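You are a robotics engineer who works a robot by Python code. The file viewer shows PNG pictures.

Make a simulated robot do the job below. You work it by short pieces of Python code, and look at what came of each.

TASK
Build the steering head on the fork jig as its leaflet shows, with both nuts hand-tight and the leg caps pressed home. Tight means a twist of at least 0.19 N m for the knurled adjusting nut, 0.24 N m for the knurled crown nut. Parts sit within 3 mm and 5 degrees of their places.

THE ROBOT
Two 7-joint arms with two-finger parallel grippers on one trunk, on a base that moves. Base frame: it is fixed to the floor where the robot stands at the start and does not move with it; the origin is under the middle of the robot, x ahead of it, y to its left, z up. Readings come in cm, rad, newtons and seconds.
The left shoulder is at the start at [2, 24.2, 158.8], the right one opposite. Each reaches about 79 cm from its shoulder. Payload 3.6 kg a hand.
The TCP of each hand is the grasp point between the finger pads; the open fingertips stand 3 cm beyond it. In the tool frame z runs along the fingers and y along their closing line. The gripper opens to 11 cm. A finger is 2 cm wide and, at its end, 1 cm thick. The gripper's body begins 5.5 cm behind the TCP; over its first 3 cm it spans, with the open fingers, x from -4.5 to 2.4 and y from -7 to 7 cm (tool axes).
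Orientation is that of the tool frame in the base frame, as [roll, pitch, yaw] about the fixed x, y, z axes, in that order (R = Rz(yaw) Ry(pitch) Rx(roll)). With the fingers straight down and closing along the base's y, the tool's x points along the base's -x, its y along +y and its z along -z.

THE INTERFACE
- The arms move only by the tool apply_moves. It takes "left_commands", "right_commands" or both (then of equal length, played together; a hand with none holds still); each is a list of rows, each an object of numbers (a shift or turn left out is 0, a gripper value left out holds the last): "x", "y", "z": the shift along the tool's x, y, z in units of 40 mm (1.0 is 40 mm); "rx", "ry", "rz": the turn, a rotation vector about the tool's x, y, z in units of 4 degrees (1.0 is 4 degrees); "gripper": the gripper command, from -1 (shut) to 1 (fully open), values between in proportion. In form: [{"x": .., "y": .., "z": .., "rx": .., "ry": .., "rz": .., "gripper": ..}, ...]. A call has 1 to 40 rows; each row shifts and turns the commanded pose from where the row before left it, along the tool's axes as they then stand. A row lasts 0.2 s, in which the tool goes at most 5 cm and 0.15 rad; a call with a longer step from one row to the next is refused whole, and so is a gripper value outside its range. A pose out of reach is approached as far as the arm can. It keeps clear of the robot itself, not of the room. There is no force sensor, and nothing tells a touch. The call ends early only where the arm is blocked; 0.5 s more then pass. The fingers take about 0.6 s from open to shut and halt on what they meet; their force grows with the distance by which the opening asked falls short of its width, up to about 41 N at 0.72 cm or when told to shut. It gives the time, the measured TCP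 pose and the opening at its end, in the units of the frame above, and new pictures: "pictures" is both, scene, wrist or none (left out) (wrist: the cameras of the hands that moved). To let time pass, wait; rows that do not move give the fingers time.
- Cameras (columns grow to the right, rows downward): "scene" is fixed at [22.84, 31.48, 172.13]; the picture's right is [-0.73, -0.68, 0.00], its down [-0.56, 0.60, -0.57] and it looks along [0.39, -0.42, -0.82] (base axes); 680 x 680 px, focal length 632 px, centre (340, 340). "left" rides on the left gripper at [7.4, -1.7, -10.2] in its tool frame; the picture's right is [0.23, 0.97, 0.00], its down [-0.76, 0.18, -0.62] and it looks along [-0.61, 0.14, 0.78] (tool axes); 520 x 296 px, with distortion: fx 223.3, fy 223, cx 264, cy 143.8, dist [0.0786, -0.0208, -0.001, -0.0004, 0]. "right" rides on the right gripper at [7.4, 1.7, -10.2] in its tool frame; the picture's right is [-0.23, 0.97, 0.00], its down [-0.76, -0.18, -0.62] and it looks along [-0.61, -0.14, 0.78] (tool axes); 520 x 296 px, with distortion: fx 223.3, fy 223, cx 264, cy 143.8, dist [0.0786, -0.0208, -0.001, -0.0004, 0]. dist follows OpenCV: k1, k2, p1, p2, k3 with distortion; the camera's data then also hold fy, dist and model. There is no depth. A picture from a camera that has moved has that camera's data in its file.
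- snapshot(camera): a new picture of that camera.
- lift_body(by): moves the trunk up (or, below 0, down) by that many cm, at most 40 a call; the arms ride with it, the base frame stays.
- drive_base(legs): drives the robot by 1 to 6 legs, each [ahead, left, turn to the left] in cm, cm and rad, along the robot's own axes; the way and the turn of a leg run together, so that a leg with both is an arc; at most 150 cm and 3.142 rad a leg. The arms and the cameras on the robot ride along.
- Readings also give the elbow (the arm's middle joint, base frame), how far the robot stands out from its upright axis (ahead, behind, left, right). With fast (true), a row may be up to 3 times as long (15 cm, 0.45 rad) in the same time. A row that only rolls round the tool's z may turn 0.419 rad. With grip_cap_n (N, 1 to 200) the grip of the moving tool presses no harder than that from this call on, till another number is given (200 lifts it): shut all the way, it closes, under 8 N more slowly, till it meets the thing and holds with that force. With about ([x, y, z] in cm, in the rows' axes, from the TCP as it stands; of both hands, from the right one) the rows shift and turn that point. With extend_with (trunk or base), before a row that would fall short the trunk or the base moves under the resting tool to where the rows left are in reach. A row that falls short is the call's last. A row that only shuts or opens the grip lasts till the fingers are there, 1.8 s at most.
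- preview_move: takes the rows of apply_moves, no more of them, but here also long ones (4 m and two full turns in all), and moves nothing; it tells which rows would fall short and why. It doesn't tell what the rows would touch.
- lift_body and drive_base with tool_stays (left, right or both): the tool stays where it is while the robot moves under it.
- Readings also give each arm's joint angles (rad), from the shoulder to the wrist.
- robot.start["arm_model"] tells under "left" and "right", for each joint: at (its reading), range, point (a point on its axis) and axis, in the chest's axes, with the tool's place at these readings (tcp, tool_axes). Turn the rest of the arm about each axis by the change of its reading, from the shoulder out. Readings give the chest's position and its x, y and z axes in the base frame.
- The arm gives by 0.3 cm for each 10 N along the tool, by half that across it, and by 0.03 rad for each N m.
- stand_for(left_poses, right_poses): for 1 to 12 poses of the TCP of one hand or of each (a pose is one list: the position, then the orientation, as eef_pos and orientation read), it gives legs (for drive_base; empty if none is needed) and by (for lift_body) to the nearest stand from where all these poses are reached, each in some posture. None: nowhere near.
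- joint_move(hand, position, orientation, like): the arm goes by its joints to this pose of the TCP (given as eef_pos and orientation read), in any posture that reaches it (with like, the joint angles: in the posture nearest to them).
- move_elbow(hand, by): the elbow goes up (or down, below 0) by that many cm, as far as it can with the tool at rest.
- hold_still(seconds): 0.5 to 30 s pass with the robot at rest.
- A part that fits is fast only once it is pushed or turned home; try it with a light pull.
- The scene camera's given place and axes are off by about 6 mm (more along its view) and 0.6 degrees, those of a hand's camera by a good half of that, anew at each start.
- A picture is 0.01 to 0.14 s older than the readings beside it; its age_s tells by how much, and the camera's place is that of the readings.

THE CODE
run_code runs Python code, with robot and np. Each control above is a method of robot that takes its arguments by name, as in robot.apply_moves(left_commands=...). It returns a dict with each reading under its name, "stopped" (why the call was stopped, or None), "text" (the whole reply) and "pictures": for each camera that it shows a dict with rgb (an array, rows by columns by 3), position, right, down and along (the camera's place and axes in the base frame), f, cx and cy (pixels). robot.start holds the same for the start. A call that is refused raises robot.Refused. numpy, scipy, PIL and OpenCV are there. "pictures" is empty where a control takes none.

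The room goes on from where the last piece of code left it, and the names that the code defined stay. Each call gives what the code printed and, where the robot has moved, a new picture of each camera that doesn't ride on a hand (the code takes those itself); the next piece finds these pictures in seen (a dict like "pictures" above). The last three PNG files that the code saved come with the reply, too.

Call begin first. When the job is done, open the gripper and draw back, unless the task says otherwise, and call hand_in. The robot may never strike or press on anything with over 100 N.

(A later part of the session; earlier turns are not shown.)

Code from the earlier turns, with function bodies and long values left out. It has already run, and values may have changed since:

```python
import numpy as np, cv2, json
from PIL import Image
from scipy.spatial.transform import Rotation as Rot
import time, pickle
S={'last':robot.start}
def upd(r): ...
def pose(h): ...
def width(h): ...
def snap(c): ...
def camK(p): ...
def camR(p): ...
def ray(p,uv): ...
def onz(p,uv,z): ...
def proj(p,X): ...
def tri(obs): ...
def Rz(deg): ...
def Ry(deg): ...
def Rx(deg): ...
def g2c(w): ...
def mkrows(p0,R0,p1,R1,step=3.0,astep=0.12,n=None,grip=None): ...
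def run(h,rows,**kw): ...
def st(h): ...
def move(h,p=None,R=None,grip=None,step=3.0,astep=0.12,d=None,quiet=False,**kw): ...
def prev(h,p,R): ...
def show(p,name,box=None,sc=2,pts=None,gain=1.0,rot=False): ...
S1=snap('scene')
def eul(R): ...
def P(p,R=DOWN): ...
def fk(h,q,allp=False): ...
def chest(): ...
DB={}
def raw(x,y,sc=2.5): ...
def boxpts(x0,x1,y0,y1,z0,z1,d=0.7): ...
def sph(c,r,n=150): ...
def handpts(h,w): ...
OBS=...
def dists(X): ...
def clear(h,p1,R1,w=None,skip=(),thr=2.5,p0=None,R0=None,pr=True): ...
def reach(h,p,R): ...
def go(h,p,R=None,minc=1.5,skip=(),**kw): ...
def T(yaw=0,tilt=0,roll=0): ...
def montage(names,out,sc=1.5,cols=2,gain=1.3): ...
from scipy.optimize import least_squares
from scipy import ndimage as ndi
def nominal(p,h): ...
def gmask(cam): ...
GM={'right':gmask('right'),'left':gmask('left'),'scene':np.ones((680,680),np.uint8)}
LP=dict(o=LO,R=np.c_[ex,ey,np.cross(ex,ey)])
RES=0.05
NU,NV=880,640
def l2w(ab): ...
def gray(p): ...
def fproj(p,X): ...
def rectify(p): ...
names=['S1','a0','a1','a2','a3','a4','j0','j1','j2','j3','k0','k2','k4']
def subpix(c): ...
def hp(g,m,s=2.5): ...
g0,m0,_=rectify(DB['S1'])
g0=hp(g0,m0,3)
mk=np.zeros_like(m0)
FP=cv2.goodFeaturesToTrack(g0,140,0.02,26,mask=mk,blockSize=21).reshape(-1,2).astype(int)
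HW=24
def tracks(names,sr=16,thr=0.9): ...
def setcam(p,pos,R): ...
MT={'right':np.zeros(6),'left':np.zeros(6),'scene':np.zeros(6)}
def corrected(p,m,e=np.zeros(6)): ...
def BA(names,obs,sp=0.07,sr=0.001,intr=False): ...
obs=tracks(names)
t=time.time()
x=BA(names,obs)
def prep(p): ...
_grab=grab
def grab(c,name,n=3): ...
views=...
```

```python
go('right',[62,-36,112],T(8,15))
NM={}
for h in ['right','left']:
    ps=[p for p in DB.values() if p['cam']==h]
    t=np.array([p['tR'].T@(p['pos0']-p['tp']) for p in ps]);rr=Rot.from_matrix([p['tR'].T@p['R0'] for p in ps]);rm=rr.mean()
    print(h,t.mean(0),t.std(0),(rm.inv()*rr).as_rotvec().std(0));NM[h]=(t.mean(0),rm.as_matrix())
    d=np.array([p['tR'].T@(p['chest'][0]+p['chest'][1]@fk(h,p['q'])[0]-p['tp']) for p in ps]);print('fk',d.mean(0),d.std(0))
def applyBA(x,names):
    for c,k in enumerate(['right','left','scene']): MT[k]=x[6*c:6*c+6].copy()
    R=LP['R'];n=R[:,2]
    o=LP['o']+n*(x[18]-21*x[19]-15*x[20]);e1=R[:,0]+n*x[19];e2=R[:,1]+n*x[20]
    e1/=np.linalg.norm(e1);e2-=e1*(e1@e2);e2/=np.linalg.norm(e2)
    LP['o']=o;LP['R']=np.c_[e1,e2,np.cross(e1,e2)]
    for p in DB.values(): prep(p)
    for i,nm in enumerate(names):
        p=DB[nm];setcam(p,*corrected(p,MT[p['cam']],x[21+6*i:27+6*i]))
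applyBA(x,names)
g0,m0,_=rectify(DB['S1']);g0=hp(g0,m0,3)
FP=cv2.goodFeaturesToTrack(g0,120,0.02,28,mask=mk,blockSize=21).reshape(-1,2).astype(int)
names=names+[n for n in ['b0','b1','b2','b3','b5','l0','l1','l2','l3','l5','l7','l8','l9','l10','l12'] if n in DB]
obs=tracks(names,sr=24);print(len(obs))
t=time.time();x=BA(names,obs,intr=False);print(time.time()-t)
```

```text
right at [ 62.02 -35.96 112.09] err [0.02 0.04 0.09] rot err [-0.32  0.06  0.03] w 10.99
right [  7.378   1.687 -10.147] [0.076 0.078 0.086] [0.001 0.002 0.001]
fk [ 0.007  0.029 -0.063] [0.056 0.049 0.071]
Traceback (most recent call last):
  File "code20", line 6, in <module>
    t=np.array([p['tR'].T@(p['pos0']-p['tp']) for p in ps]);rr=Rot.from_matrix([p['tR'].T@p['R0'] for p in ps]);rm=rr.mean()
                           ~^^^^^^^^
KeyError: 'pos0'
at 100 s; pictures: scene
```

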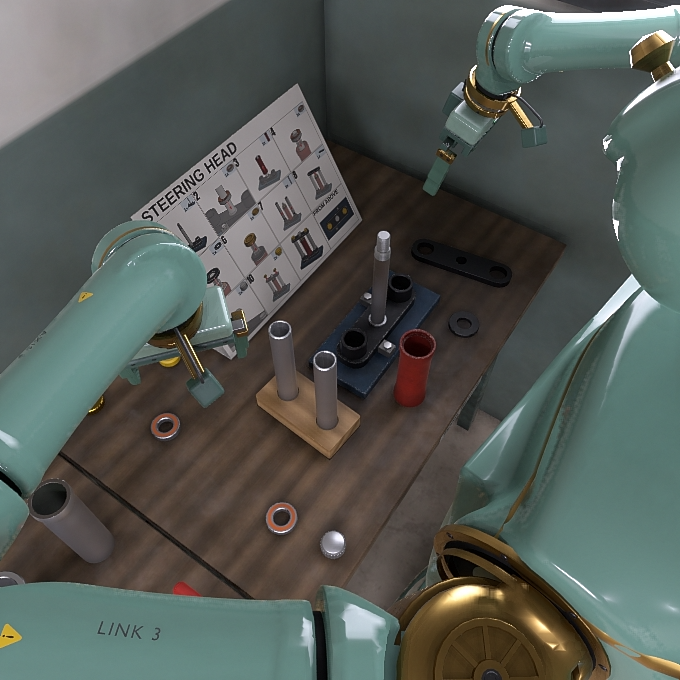

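```python
for p in DB.values():
    p.setdefault('pos0',np.array(p['position'],float));p.setdefault('R0',Rot.from_matrix(camR(p)).as_matrix())
NM={}
for h in ['right','left']:
    ps=[p for p in DB.values() if p['cam']==h]
    t=np.array([p['tR'].T@(p['pos0']-p['tp']) for p in ps]);rr=Rot.from_matrix([p['tR'].T@p['R0'] for p in ps]);rm=rr.mean()
    print(h,t.mean(0),t.std(0),(rm.inv()*rr).as_rotvec().std(0));NM[h]=(t.mean(0),rm.as_matrix())
    d=np.array([p['tR'].T@(p['chest'][0]+p['chest'][1]@fk(h,p['q'])[0]-p['tp']) for p in ps]);print('fk',d.mean(0),d.std(0))
def prep(p):
    if 'pos0' not in p: p['pos0']=np.array(p['position'],float);p['R0']=Rot.from_matrix(camR(p)).as_matrix()
    if p['cam']!='scene' and 'fused' not in p:
        t,R=NM[p['cam']];p['fused']=True
        p['pos0']=(p['pos0']+p['tp']+p['tR']@t)/2;p['R0']=Rot.from_matrix([p['R0'],p['tR']@R]).mean().as_matrix()
    setcam(p,*corrected(p,MT[p['cam']]));return p
def applyBA(x,names):
    for c,k in enumerate(['right','left','scene']): MT[k]=x[6*c:6*c+6].copy()
    R=LP['R'];n=R[:,2]
    o=LP['o']+n*(x[18]-21*x[19]-15*x[20]);e1=R[:,0]+n*x[19];e2=R[:,1]+n*x[20]
    e1/=np.linalg.norm(e1);e2-=e1*(e1@e2);e2/=np.linalg.norm(e2)
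    LP['o']=o;LP['R']=np.c_[e1,e2,np.cross(e1,e2)]
    for p in DB.values(): prep(p)
    for i,nm in enumerate(names):
        p=DB[nm];setcam(p,*corrected(p,MT[p['cam']],x[21+6*i:27+6*i]))
applyBA(x,names)
g0,m0,_=rectify(DB['S1']);g0=hp(g0,m0,3)
FP=cv2.goodFeaturesToTrack(g0,120,0.02,28,mask=mk,blockSize=21).reshape(-1,2).astype(int)
names=names+[n for n in ['b0','b1','b2','b3','b5','l0','l1','l2','l3','l5','l7','l8','l9','l10','l12'] if n in DB]
obs=tracks(names,sr=24);print(len(obs))
t=time.time();x=BA(names,obs,sp=0.04,sr=0.0008,intr=False);print(time.time()-t)
```

```text
right [  7.378   1.687 -10.147] [0.076 0.078 0.086] [0.001 0.002 0.001]
fk [ 0.007  0.029 -0.063] [0.056 0.049 0.071]
left [  7.299  -1.646 -10.222] [0.069 0.082 0.128] [0.001 0.001 0.001]
fk [0.015 0.012 0.006] [0.075 0.087 0.062]
1396
right [-0.1    0.219 -0.398] [-0.133 -0.018  0.121] sd [0.025 0.038 0.028] [0.027 0.037 0.032]
left [ 0.356 -0.052 -0.454] [ 0.119 -0.096 -0.199] sd [0.033 0.044 0.033] [0.035 0.042 0.035]
scene [ 0.4   -0.381  0.624] [0.107 0.091 0.179] sd [0.119 0.11  0.102] [0.066 0.072 0.063]
plane [-0.013  0.001 -0.001] intr [0. 0. 0. 0. 0. 0.] [0.01 2.   2.   0.01 2.   2.  ] cost 474.66411869056395
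S1 120 rms 0.08 [ 0.    -0.001 -0.   ] [-0.    -0.    -0.001]
a0 70 rms 0.07 [-0.071 -0.002 -0.014] [-0.003  0.164 -0.065]
a1 47 rms 0.10 [0.039 0.056 0.003] [ 0.029  0.007 -0.055]
a2 56 rms 0.10 [-0.045  0.047 -0.021] [-0.015  0.057 -0.062]
a3 48 rms 0.11 [ 0.015 -0.076  0.015] [-0.018 -0.037 -0.069]
a4 32 rms 0.10 [0.057 0.024 0.068] [ 0.083 -0.034 -0.008]
j0 37 rms 0.06 [0.064 0.03  0.021] [ 0.02  -0.069  0.015]
j1 58 rms 0.05 [-0.041 -0.025 -0.005] [-0.019  0.021  0.012]
j2 36 rms 0.07 [ 0.021 -0.017 -0.037] [-0.049  0.004  0.009]
j3 34 rms 0.07 [-0.029  0.002 -0.027] [-0.009  0.028  0.021]
k0 1 rms 0.02 [-0.005  0.    -0.004] [-0.002  0.006  0.003]
k2 42 rms 0.06 [ 0.006 -0.021  0.007] [-0.041 -0.009  0.026]
k4 46 rms 0.06 [ 0.007 -0.012 -0.007] [-0.053  0.001  0.006]
b0 62 rms 0.06 [-0.013  0.053 -0.039] [0.009 0.037 0.013]
b1 77 rms 0.06 [0.052 0.03  0.041] [ 0.088 -0.039  0.   ]
b2 16 rms 0.08 [ 0.027  0.012 -0.003] [ 0.131 -0.015 -0.012]
b3 55 rms 0.06 [ 0.022 -0.043  0.11 ] [ 0.075 -0.067  0.01 ]
b5 49 rms 0.08 [-0.053 -0.029 -0.064] [-0.095 -0.012  0.276]
l0 73 rms 0.13 [ 0.004 -0.027 -0.021] [-0.008  0.041 -0.01 ]
l1 66 rms 0.12 [ 0.016 -0.042 -0.046] [ 0.037  0.088 -0.003]
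l2 54 rms 0.21 [-0.006  0.015 -0.03 ] [-0.006 -0.006  0.018]
l3 11 rms 0.08 [0.072 0.063 0.017] [ 0.001 -0.029  0.035]
l5 39 rms 0.25 [0.012 0.032 0.023] [-0.071 -0.042  0.027]
l7 49 rms 0.17 [-0.039 -0.002 -0.029] [ 0.034  0.045 -0.007]
l8 58 rms 0.11 [-0.073 -0.088  0.045] [-0.038  0.03  -0.02 ]
l9 17 rms 0.11 [-0.057  0.111  0.019] [0.059 0.011 0.034]
l10 50 rms 0.10 [-0.034 -0.024  0.02 ] [ 0.005 -0.002 -0.106]
l12 93 rms 0.17 [ 0.041 -0.045 -0.001] [-0.044 -0.021  0.002]
19.553472757339478
at 100 s; pictures: none, as the robot has not moved
```

```python
applyBA(x,names)
def grab(c,name,n=3,hold=True):
    if hold: upd(robot.hold_still(seconds=0.5))
    return prep(_grab(c,name,n))
p=DB['k4']
print('stemtop',tri([(S1,(383.5,235.5)),(DB['j1'],raw(683,546)),(DB['j2'],raw(670,597)),(DB['j3'],raw(610,587))]))
OBS['stem']=('c',64.5,-22.6,1.1,102.9);TZ=77.7
go('right',[62,-25,110],T(35,40))
go('right',[63.3,-23.4,108.0],T(35,45),minc=1.0);st('right')
p=grab('right','s0');show(p,'r1',rot=True,sc=2.5,gain=1.3)
go('right',[60,-30,103],T(60,45),minc=1.0);st('right')
p=grab('right','s1');show(p,'r2',rot=True,sc=2.5,gain=1.3)
```

```text
stemtop (array([ 64.432, -23.244, 103.123]), [array([-0.2, -0.3]), array([-0.3, -0.6]), array([-0.8,  0.9]), array([-1. , -1.1])])
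right at [ 61.89 -25.01 110.02] err [-0.11 -0.01  0.02] rot err [-0.21 -0.21 -0.14] w 10.99
right at [ 63.26 -23.55 107.88] err [-0.04 -0.15 -0.12] rot err [ 0.14 -0.09  0.11] w 10.99
right p [ 63.26 -23.55 107.88] z [ 0.58   0.408 -0.705] y [-0.575  0.818  0.001] w 10.99 q [1.363, 1.19, -1.583, 2.196, 1.112, -0.841, 0.86] el [35.39, -53.93, 126.69] chest [19.32, -1.94, 130.47] t 102.2
right at [ 60.04 -29.74 103.07] err [0.04 0.26 0.07] rot err [ 0.19  0.48 -0.04] w 10.99
right p [ 60.04 -29.74 103.07] z [ 0.348  0.614 -0.708] y [-0.866  0.501  0.009] w 10.99 q [1.306, 1.347, -1.66, 1.969, 2.037, -0.634, -0.581] el [30.61, -55.82, 126.89] chest [19.37, -1.91, 130.46] t 104.0
at 105 s; pictures: scene, r1.png, r2.png
```

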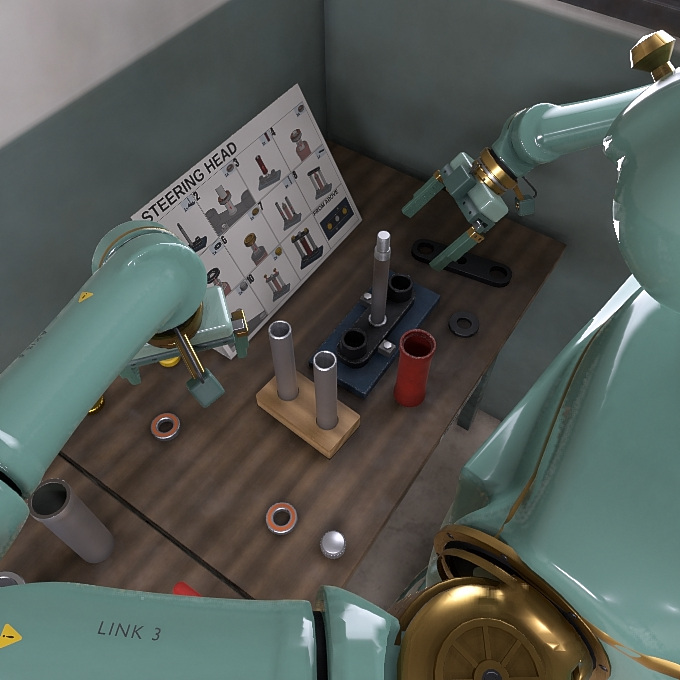

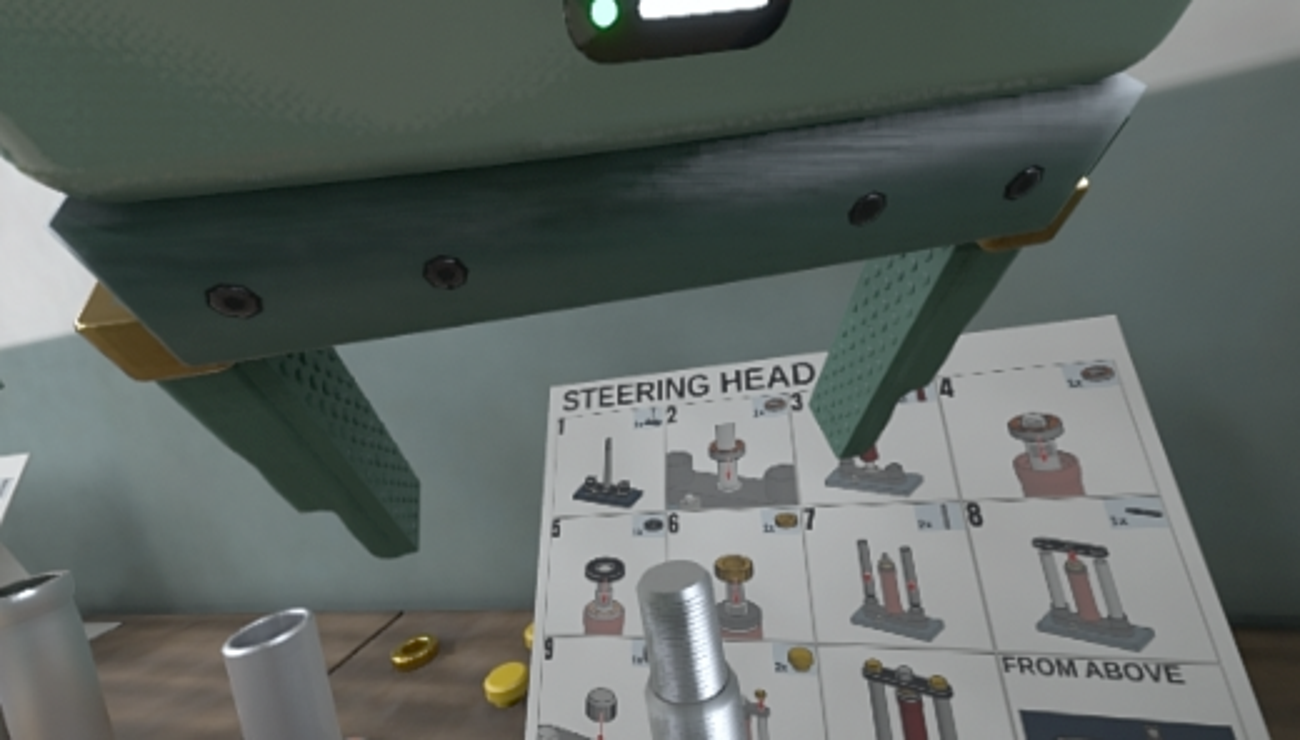

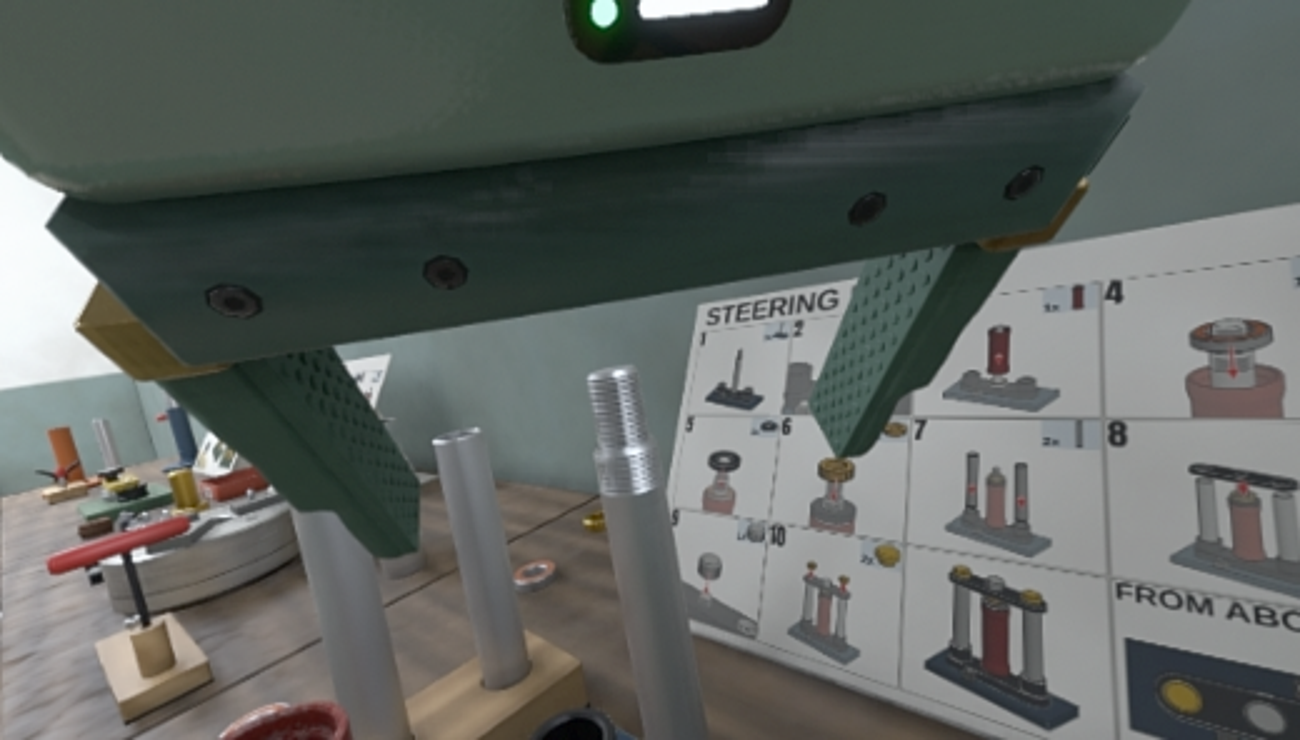

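```python
num=np.zeros((NV,NU));den=np.zeros((NV,NU))
for n in names:
    p=DB[n]
    if p['cam']=='left' or n in('k0','k4'): continue
    g,m,sc=rectify(p);m=cv2.erode(m,np.ones((9,9)))
    lo=ndi.gaussian_filter(g*m,40)/np.maximum(ndi.gaussian_filter(m*1.,40),1e-3)
    if n=='S1': gS=g.copy()
    ref=ndi.gaussian_filter(gS*m,40)/np.maximum(ndi.gaussian_filter(m*1.,40),1e-3)
    w=np.minimum(ndi.distance_transform_edt(m),20)/20*np.clip(np.nan_to_num(sc),0,2)**3
    num+=w*(g-lo+ref);den+=w
MOS=(num/np.maximum(den,1e-9)).astype(np.float32);MOSb=ndi.gaussian_filter(MOS,2.5)
def localize(p,sp=0.04,sr=0.0009,pr=True,mask=None):
    prep(p)
    for it in range(2):
        g,m,sc=rectify(p);g=hp(g,m);X=[];U=[];s=10
        for u,v in FP:
            if not m[v-HW-3:v+HW+4,u-HW-3:u+HW+4].all(): continue
            r=subpix(cv2.matchTemplate(g[v-HW-s:v+HW+s+1,u-HW-s:u+HW+s+1],MOSb[v-HW:v+HW+1,u-HW:u+HW+1],cv2.TM_CCOEFF_NORMED))
            if r is None or r[1]<0.92: continue
            X.append(l2w(np.array([u,v])*RES-0.5));U.append(fproj(p,l2w((np.array([u,v])+r[0]-s)*RES-0.5)[None])[0])
        if len(X)<4:
            if pr: print('loc: too few',len(X))
            return p
        X=np.array(X);U=np.array(U);q=dict(p);sg=0.3 if p['cam']=='left' else 0.15
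        def f(e):
            setcam(q,*corrected(p,MT[p['cam']],e));return np.r_[((fproj(q,X)-U)/sg).ravel(),e[:3]/sp,e[3:]/sr]
        so=least_squares(f,np.zeros(6),loss='soft_l1',f_scale=2,x_scale=[.1]*3+[.002]*3);e=so.x
        setcam(p,*corrected(p,MT[p['cam']],e))
    if pr: print('loc',len(X),'rms %.2f'%(sg*np.sqrt(np.mean(f(e)[:-6]**2))),e[:3],np.degrees(e[3:]))
    return p
def toolpose(p):
    t,R=NM[p['cam']];m=MT[p['cam']]
    Rc=R@Rot.from_rotvec(m[3:]).as_matrix();tc=t+R@m[:3]
    Rt=camR(p)@Rc.T
    return np.array(p['position'])-Rt@tc,Rt
EZ=np.array([0,0,1.])
def basis(a):
    a=np.array(a,float);a/=np.linalg.norm(a);u=np.cross([0,1,0],a);u/=np.linalg.norm(u);return u,np.cross(a,u),a
def circ(p,c,r,a=EZ,rng=(0,360),n=None):
    # angles measured from the direction toward the camera (0 = near side)
    a=np.array(a,float)/np.linalg.norm(a);d=np.array(p['position'])-c;u=d-a*(a@d);u/=np.linalg.norm(u);v=np.cross(a,u)
    th=np.radians(np.linspace(rng[0],rng[1],n or max(4,int((rng[1]-rng[0])/7)),endpoint=False))[:,None]
    return c+r*(np.cos(th)*u+np.sin(th)*v), -np.sin(th)*u+np.cos(th)*v
def sil(p,c,r,h0,h1,a=EZ,sides=(1,-1),n=None):
    a=np.array(a,float)/np.linalg.norm(a);d=np.array(p['position'])-c;u=d-a*(a@d);D=np.linalg.norm(u);u/=D;v=np.cross(a,u)
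    ca=r/D;sa=np.sqrt(1-ca*ca);hs=np.linspace(h0,h1,n or 14)[:,None]
    X=np.vstack([c+r*(ca*u+s*sa*v)+hs*a for s in sides]);return X,np.tile(a,(len(X),1))
def cat(*L): return np.vstack([l[0] for l in L]),np.vstack([l[1] for l in L])
def edges(p,X,Tn,k,usemask=True,minc=3.0):
    uv=fproj(p,X);t=fproj(p,X+0.01*Tn)-uv;t/=np.maximum(np.linalg.norm(t,axis=1),1e-9)[:,None];nr=np.c_[t[:,1],-t[:,0]]
    ss=np.arange(-k-1,k+1.01,0.25)
    if 'sm' not in p: p['sm']=cv2.GaussianBlur(p['rgb'].astype(np.float32),(0,0),0.5)
    pr=0
    for o in(-0.7,0,0.7):
        Q=(uv+o*t)[:,None]+ss[None,:,None]*nr[:,None]
        pr=pr+cv2.remap(p['sm'],Q[...,0].astype(np.float32),Q[...,1].astype(np.float32),cv2.INTER_CUBIC)/3
    g=np.linalg.norm(pr[:,4:]-pr[:,:-4],axis=2);s2=ss[2:-2]
    pk=np.zeros_like(g,bool);pk[:,1:-1]=(g[:,1:-1]>=g[:,:-2])&(g[:,1:-1]>g[:,2:])
    sc=np.where(pk,g*np.exp(-0.5*(s2/(0.7*k))**2),0);i=np.clip(sc.argmax(1),1,len(s2)-2);r=np.arange(len(i))
    a,b,c=g[r,i-1],g[r,i],g[r,i+1];off=s2[i]+0.25*np.clip(0.5*(a-c)/np.minimum(a-2*b+c,-1e-6),-1,1)
    H,W=p['rgb'].shape[:2];ok=(sc.max(1)>0)&(b>minc)&(uv[:,0]>2)&(uv[:,0]<W-3)&(uv[:,1]>2)&(uv[:,1]<H-3)
    if usemask:
        M=p.get('mask',GM[p['cam']]);ok&=M[np.clip(uv[:,1].round().astype(int),0,H-1),np.clip(uv[:,0].round().astype(int),0,W-1)]>0
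    return uv+off[:,None]*nr,nr,ok
def efit(model,x0,views,ks=(3,2,1.3,1.3),prior=None,out='fit',tile=380,pr=True,usemask=True,minc=3.0):
    x=np.array(x0,float);x0=x.copy();ps=[DB[v] if isinstance(v,str) else v for v in views]
    for k in ks:
        E=[edges(p,*model(p,x),k,usemask,minc) for p in ps]
        def f(x,split=False):
            o=[((fproj(p,model(p,x)[0])-e[0])*e[1]).sum(1)[e[2]]/0.3 for p,e in zip(ps,E)]
            if split: return o
            if prior is not None: o.append((x-x0)/np.array(prior))
            return np.concatenate(o)
        so=least_squares(f,x,loss='cauchy',f_scale=1.5);x=so.x
    if pr:
        sd=np.sqrt(np.diag(np.linalg.pinv(so.jac.T@so.jac)))
        print('fit',x,'sd',sd,'res',[(len(r),round(float(np.median(np.abs(r))*.3),2)) for r in f(x,True) if len(r)])
    if out: overlay(model,x,ps,out,tile)
    return x
def overlay(model,x,ps,out='fit',tile=380,cols=4,gain=1.4,pad=8):
    ims=[]
    for p in ps:
        p=DB[p] if isinstance(p,str) else p
        uv=fproj(p,model(p,x)[0]);H,W=p['rgb'].shape[:2];uv=uv[(uv[:,0]>0)&(uv[:,0]<W)&(uv[:,1]>0)&(uv[:,1]<H)]
        if not len(uv): continue
        c=np.round((uv.min(0)+uv.max(0))/2);hw=int((uv.max(0)-uv.min(0)).max()/2+pad)
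        im=show(p,None,(c[0]-hw,c[1]-hw,c[0]+hw,c[1]+hw),tile/(2*hw)+1e-6,uv,gain,p['cam']!='scene');ims.append(cv2.resize(np.ascontiguousarray(im),(tile,tile)))
    cols=min(cols,len(ims))
    while len(ims)%cols: ims.append(ims[0]*0)
    Image.fromarray(np.vstack([np.hstack(ims[i:i+cols]) for i in range(0,len(ims),cols)])).save(out+'.png')
for n in ['s0','s1','k1','k3','l6']: localize(DB[n])
def mstem(p,x):
    c=np.array([x[0],x[1],x[2]]);a=[x[3],x[4],1]
    return cat(circ(p,c,x[5]-0.06,a,(110,250)),sil(p,c,x[5],-2.2,-0.3,a,n=8),sil(p,c,x[6],-20,-5,a,n=30))
xs=efit(mstem,[64.43,-23.24,103.1,0,0,0.8,1.0],['S1','s0','s1','j0','j1','j2','j3','k2','k3','k4','l2','l7'])
```

```text
loc 81 rms 0.07 [0.014 0.006 0.065] [-0.033 -0.073 -0.035]
loc 77 rms 0.07 [ 0.05  -0.034  0.036] [-0.031 -0.046  0.016]
loc: too few 0
loc: too few 0
loc: too few 0
fit [ 64.427 -23.257 103.155  -0.      0.001   1.002   1.26 ] sd [0.004 0.004 0.009 0.    0.    0.004 0.002] res [(96, 0.14), (36, 0.4), (74, 0.32), (96, 0.34), (96, 0.25), (75, 0.29), (78, 0.25), (53, 0.16), (61, 0.15), (65, 0.28), (58, 0.49), (92, 0.19)]
at 105 s; pictures: fit.png
```

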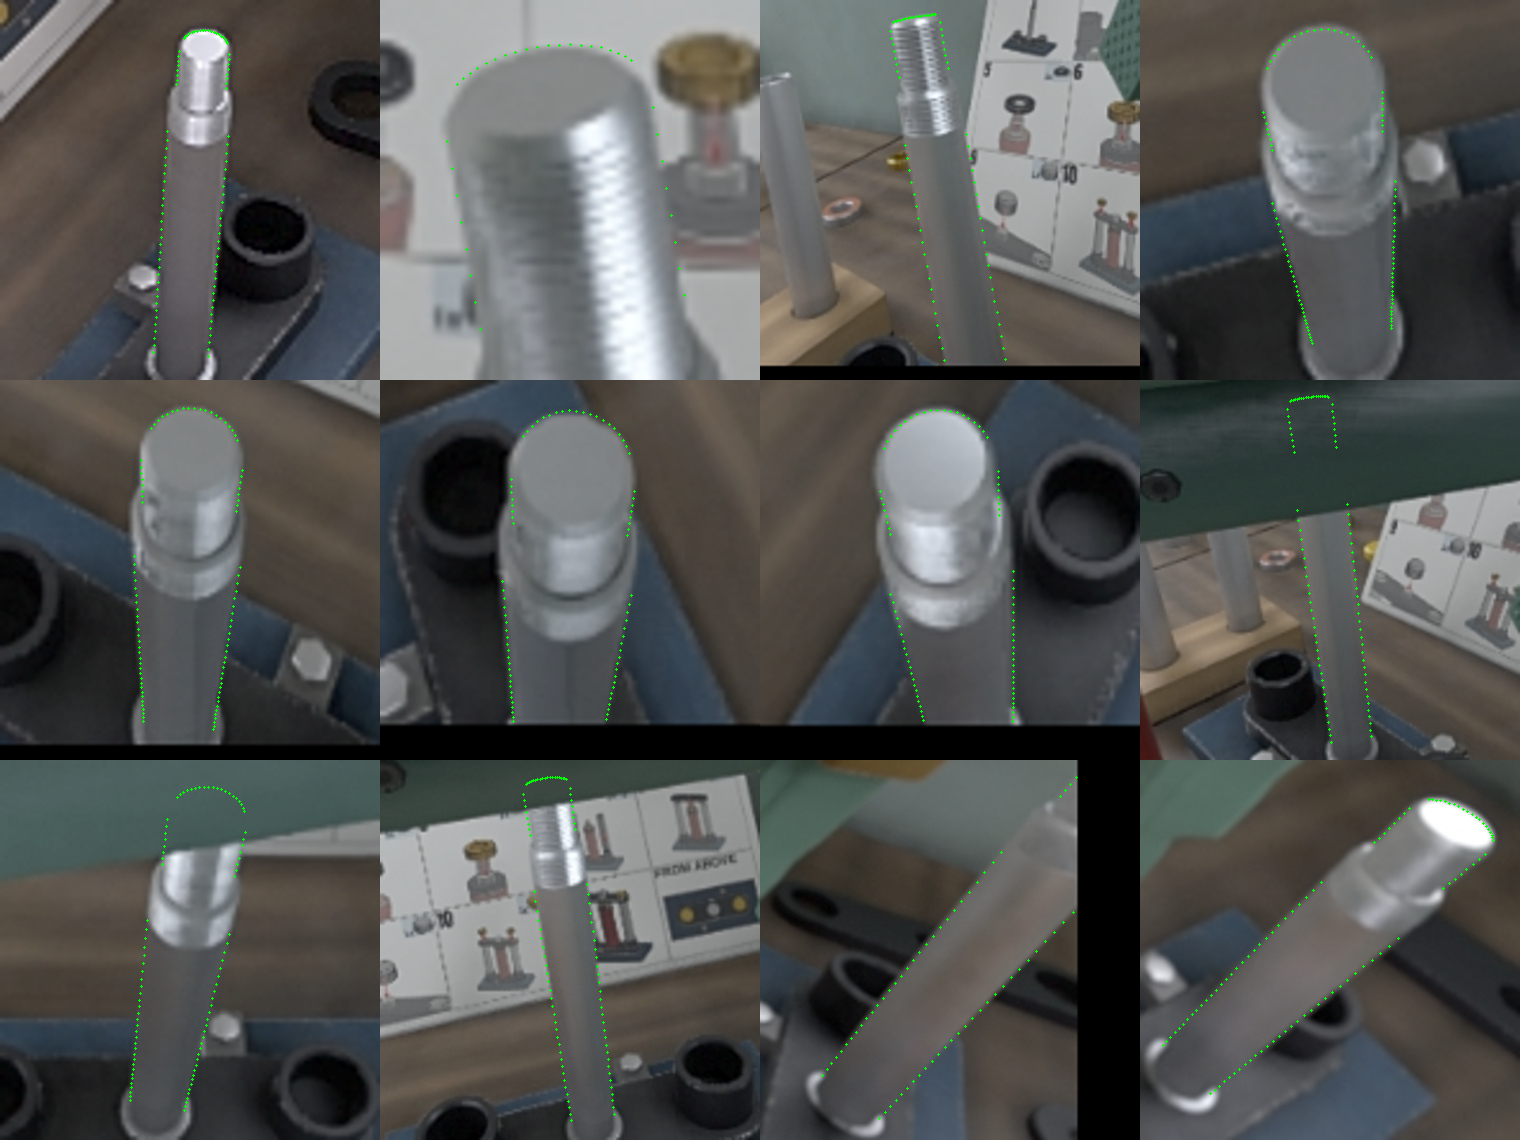

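```python
SX=np.array([64.43,-23.26]);STOP=103.13
def mring(p,x):
    c=np.array(x[:3]);return cat(circ(p,c,x[3],rng=(95,265)),circ(p,c,x[4]))
print('sockR');sR=efit(mring,[65.55,-30.65,84.5,2.2,1.55],['S1','j0','j3','k1','k2','k3','k4'],out='f1')
print('sockL');sL=efit(mring,[63.3,-15.85,84.5,2.2,1.55],['S1','j1','j2','k2','k3','l5','k0'],out='f2')
def mcol(p,x):
    c=np.r_[SX,x[0]];return circ(p,c,x[1],rng=(-100,100))
efit(mcol,[81.6,1.55],['S1','k0','k2','k3','k4','l7','l2'],out='f3')
```

```text
sockR
fit [ 65.495 -30.659  84.97    1.751   1.738] sd [0.007 0.005 0.012 0.009 0.005] res [(75, 0.33), (75, 0.47), (75, 0.33), (75, 0.24), (75, 0.49), (75, 0.23), (75, 0.45)]
sockL
fit [ 63.284 -15.872  84.922   1.695   1.699] sd [0.005 0.005 0.009 0.007 0.004] res [(75, 0.2), (75, 0.15), (73, 0.43), (75, 0.29), (75, 0.21), (75, 0.2), (36, 0.12)]
fit [82.371  1.612] sd [0.013 0.006] res [(28, 0.17), (28, 0.3), (28, 0.05), (28, 0.28), (28, 0.18), (28, 0.2), (28, 0.36)]
at 105 s; pictures: f1.png, f2.png, f3.png
```

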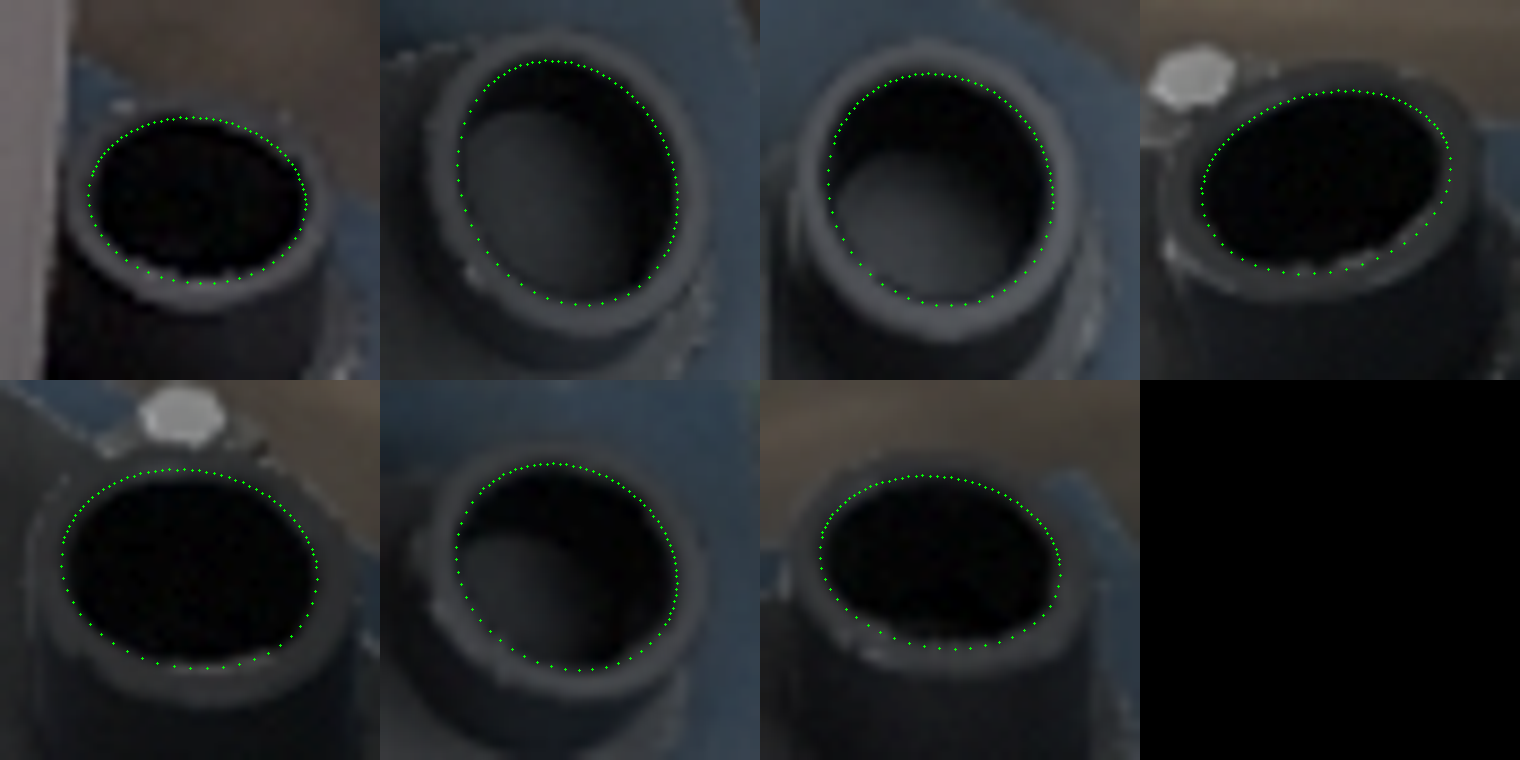

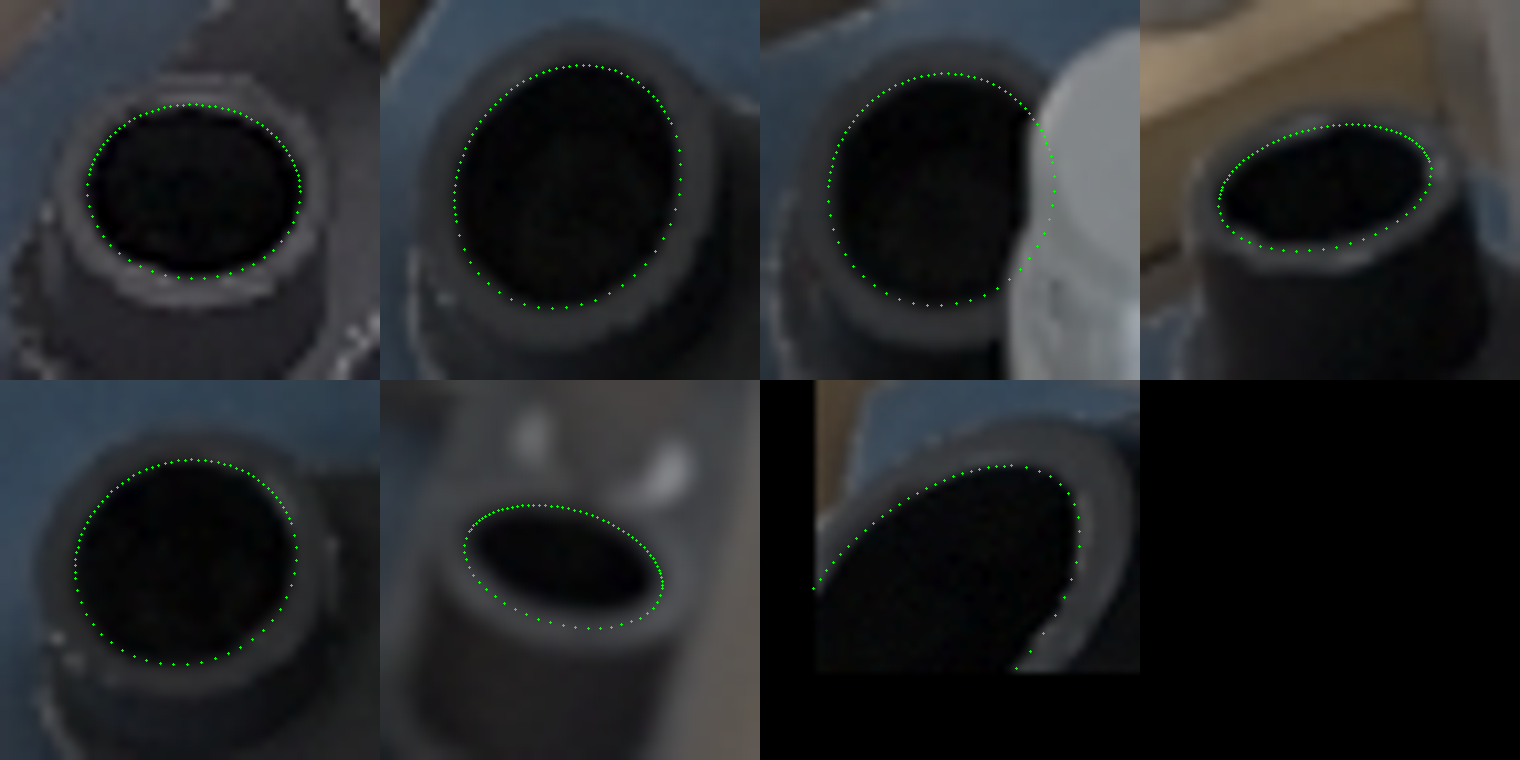

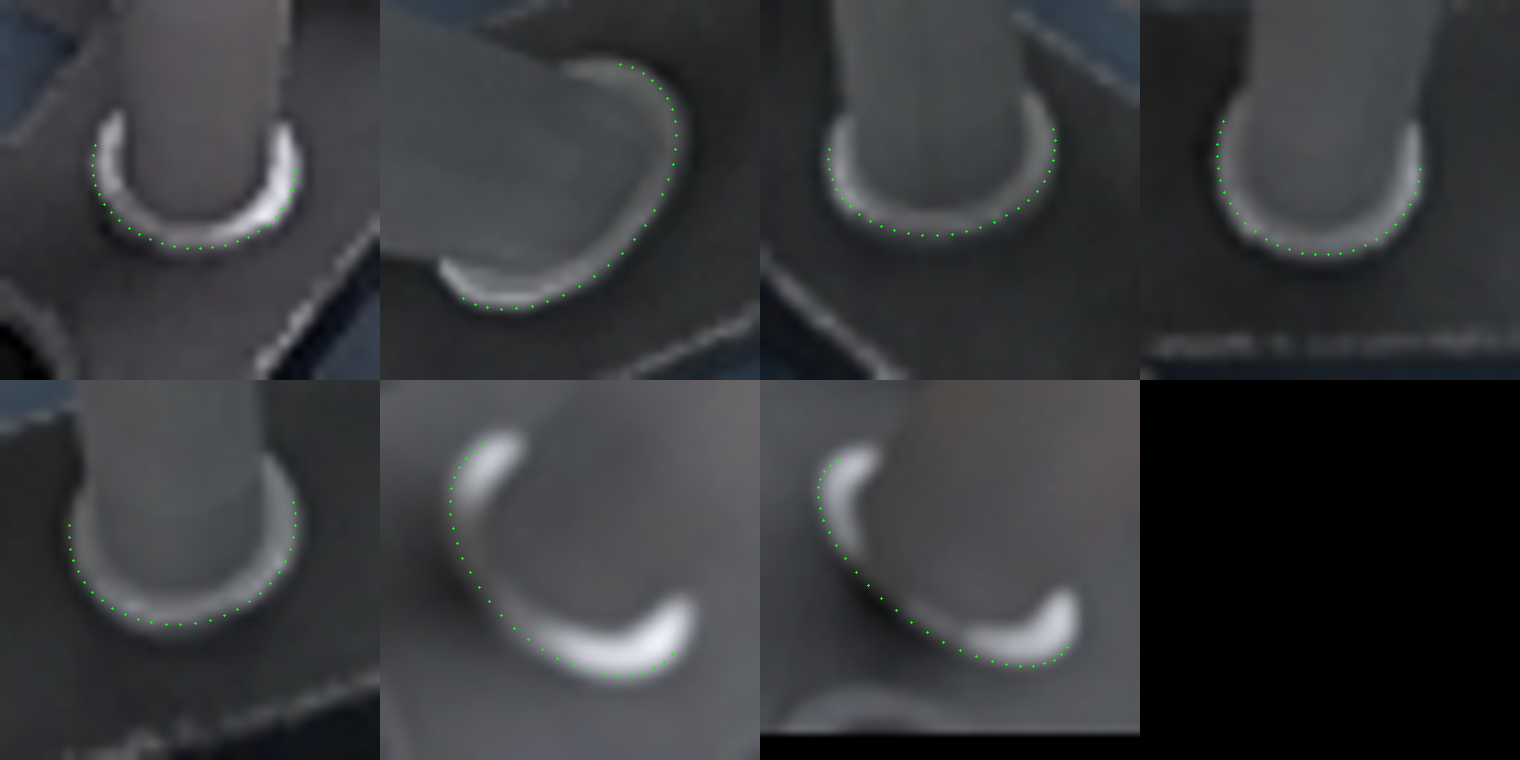

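```python
OBS['stem']=('c',*SX,1.25,103.2);OBS['sockL']=('c',63.3,-15.87,2.2,85);OBS['sockR']=('c',65.5,-30.66,2.2,85)
def mtube(p,x):
    c=np.array(x[:3]);return cat(circ(p,c,x[3]-0.04,rng=(100,260)),sil(p,c,x[3],-15,-1))
l1=efit(mtube,[65.7,-2.2,98.7,1.55],['S1','s0','s1','j1','l5','l7','l9','b3','k4'],out='f1')
l2=efit(mtube,[57.2,-2.9,98.7,1.55],['S1','j1','l5','k3','k4','j2'],out='f2')
OBS['leg1']=('c',l1[0],l1[1],1.6,l1[2]);OBS['leg2']=('c',l2[0],l2[1],1.6,l2[2])
def mred(p,x):
    c=np.array(x[:3]);return cat(circ(p,c,x[3]-0.05,rng=(100,260)),sil(p,c,x[4],-10,-5),circ(p,c-[0,0,x[5]],x[3]-0.05,rng=(-75,75)))
rd=efit(mred,[51.6,-17.6,93,2.7,2.4,15],['S1','j2','k2','k3','l6','l5','k1'],out='f3',ks=(5,3,2,1.3))
go('left',[55,40,116],T(0,10))
go('right',[56,-25,113],T(55,35))
go('right',[50,3,110],T(55,20));st('right')
```

```text
fit [65.752 -2.396 98.674  1.662] sd [0.005 0.005 0.008 0.004] res [(50, 0.3), (30, 0.22), (50, 0.26), (14, 0.16), (47, 0.36), (34, 0.24), (37, 0.87), (39, 0.19), (33, 0.15)]
fit [57.391 -2.981 98.667  1.656] sd [0.005 0.007 0.009 0.004] res [(50, 0.25), (37, 0.18), (46, 0.25), (31, 0.26), (29, 0.16), (25, 0.38)]
fit [ 51.883 -17.516  92.485   2.718   2.46   14.413] sd [0.004 0.007 0.026 0.012 0.004 0.044] res [(71, 0.27), (50, 0.22), (54, 0.07), (68, 0.67), (60, 0.24), (36, 0.26), (23, 0.54)]
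left at [ 55.13  40.14 116.1 ] err [0.13 0.14 0.1 ] rot err [ 0.15  0.14 -0.41] w 10.99
right at [ 56.07 -24.73 113.13] err [0.07 0.27 0.13] rot err [-0.1  -0.36 -0.1 ] w 10.99
right at [ 49.82   2.56 110.01] err [-0.18 -0.44  0.01] rot err [ 0.2   0.09 -0.12] w 10.99
right p [ 49.82   2.56 110.01] z [ 0.195  0.283 -0.939] y [-0.818  0.575  0.003] w 10.99 q [1.744, 0.23, -1.752, 2.135, 1.676, -1.398, 1.421] el [52.13, -30.34, 133.18] chest [19.45, -2.15, 130.41] t 111.6
at 112 s; pictures: scene, f1.png, f2.png, f3.png
```

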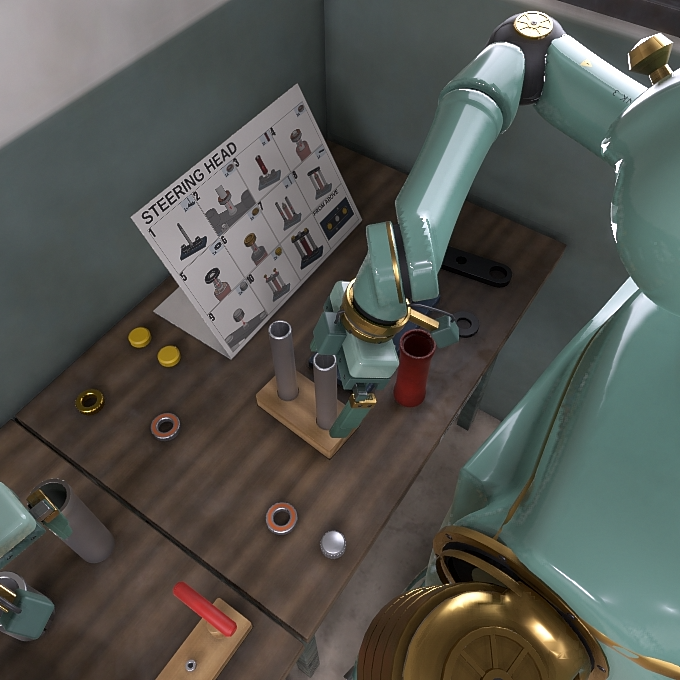

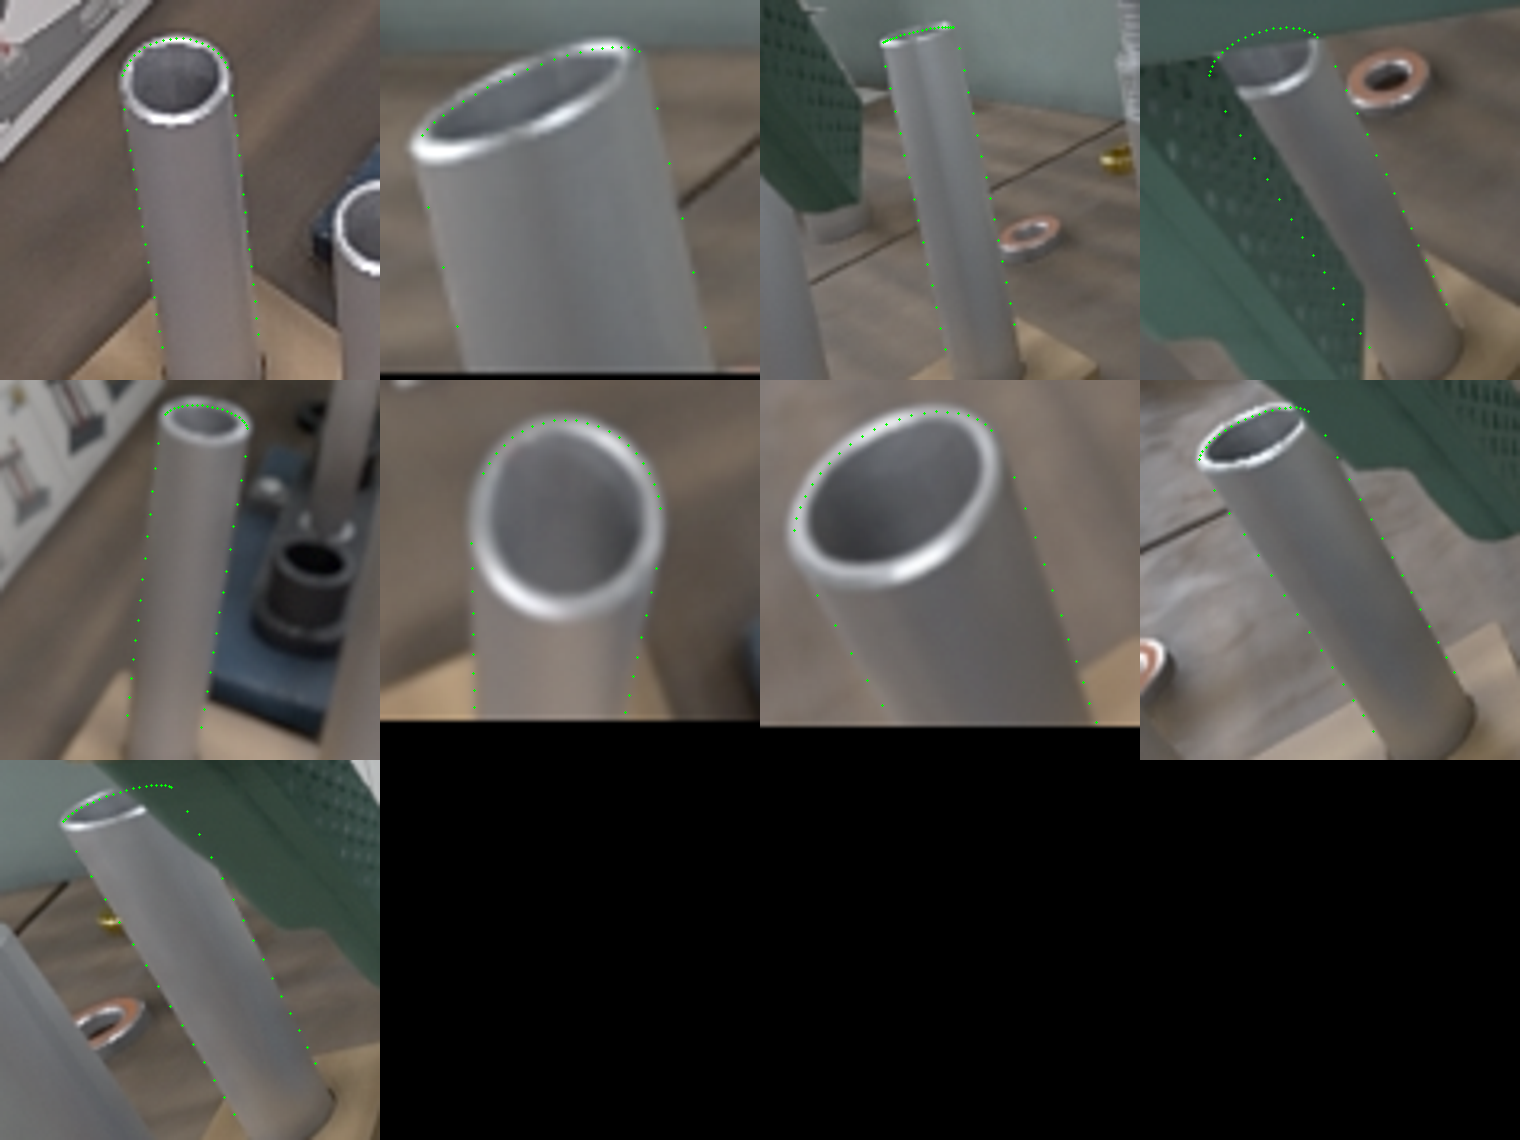

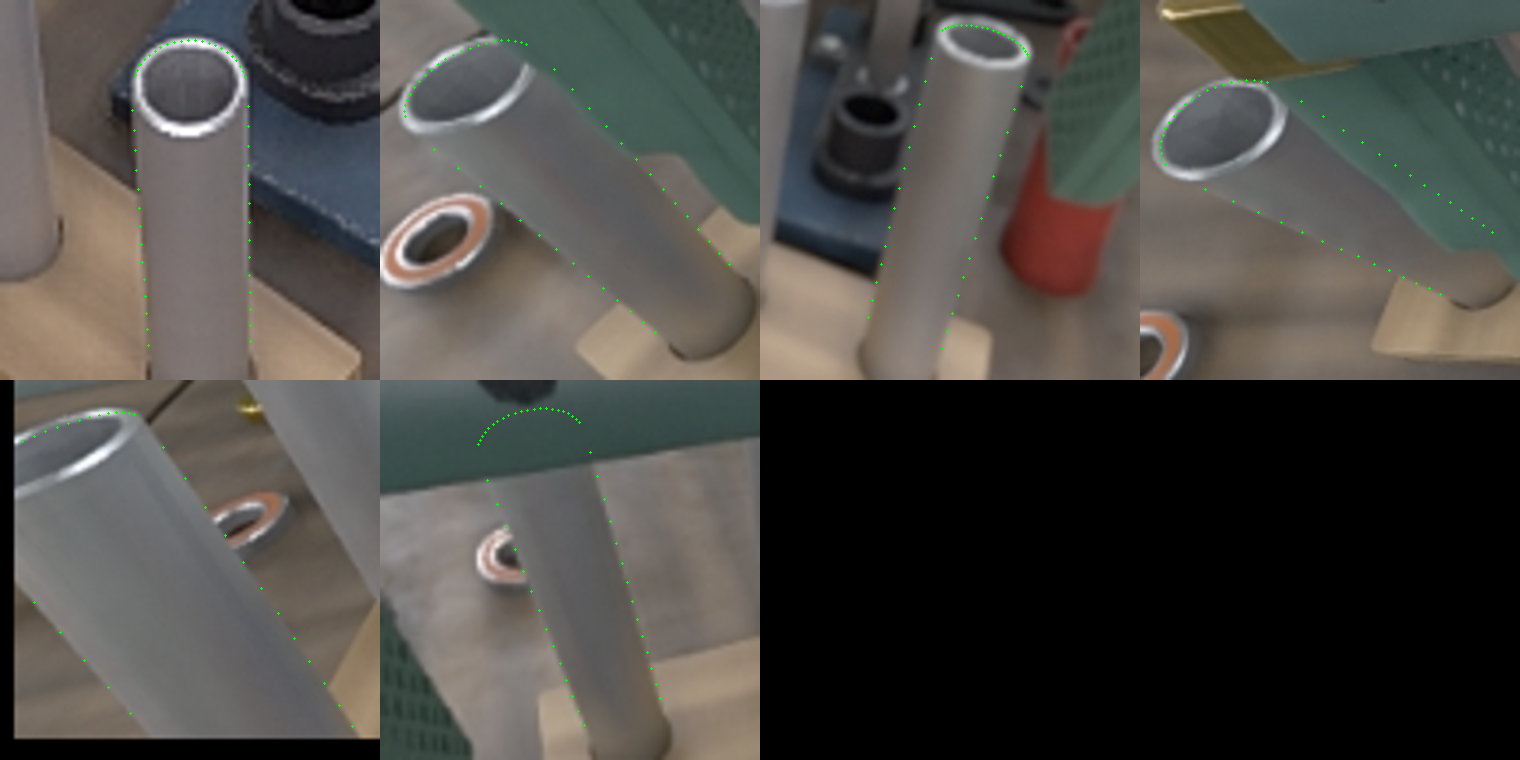

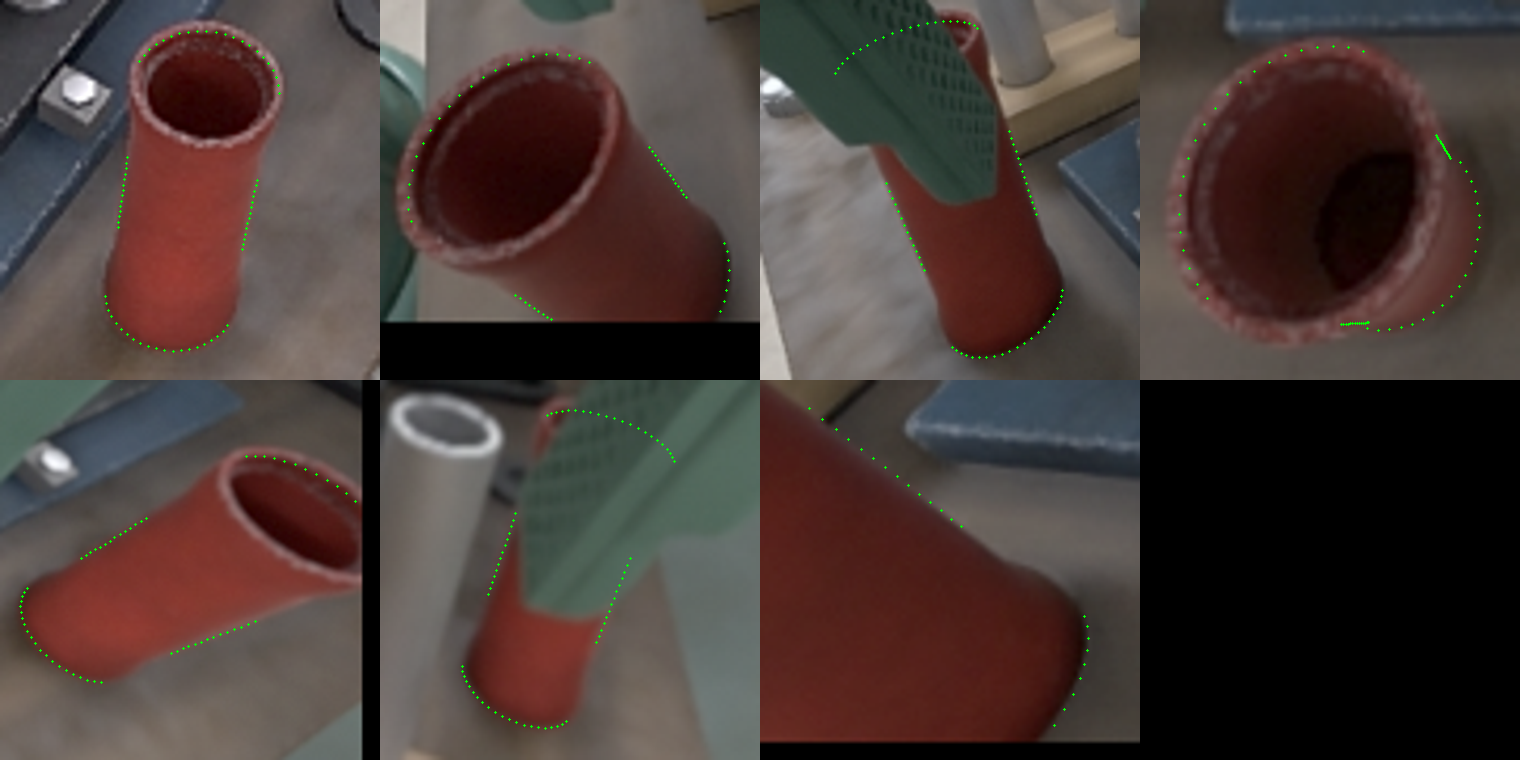

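```python
OBS['red']=('c',51.88,-17.52,2.8,93);TZ=77.9
def armclear(h):
    c,C=chest();p,R,pts,ax=fk(h,S['last'][h+'_joint angles'],True);W=pts@C.T+c
    el=np.array(S['last'][h+'_elbow']);wr=W[5]
    X=np.vstack([el+(wr-el)*s for s in np.linspace(0,1,15)]+[W[1]+(el-W[1])*s for s in np.linspace(0,1,10)])
    d={k:round(float(v-6),1) for k,v in dists(X).items() if v-6<8};print('arm',h,d)
go('right',[50,13,100],T(50,5));armclear('right');grab('right','c0')
go('right',[50,13,88],T(40,5));armclear('right');grab('right','c1');st('right')
montage(['c0','c1'],'m',sc=2.5,cols=1)
```

```text
right at [50.05 13.15 99.7 ] err [ 0.05  0.15 -0.3 ] rot err [-0.18 -0.19  0.2 ] w 10.99
arm right {}
NEAR {('body', 'key'): 2.45}
right at [50.05 12.94 87.99] err [ 0.05 -0.06 -0.01] rot err [-0.15  0.12 -0.09] w 10.99
arm right {}
right p [50.08 12.95 88.03] z [ 0.066  0.055 -0.996] y [-0.641  0.768  0.001] w 10.99 q [1.269, -0.293, -2.0, 1.232, 1.616, -1.319, 1.361] el [47.8, -14.53, 118.86] chest [19.34, -1.94, 130.47] t 115.5
at 115 s; pictures: scene, m.png
```

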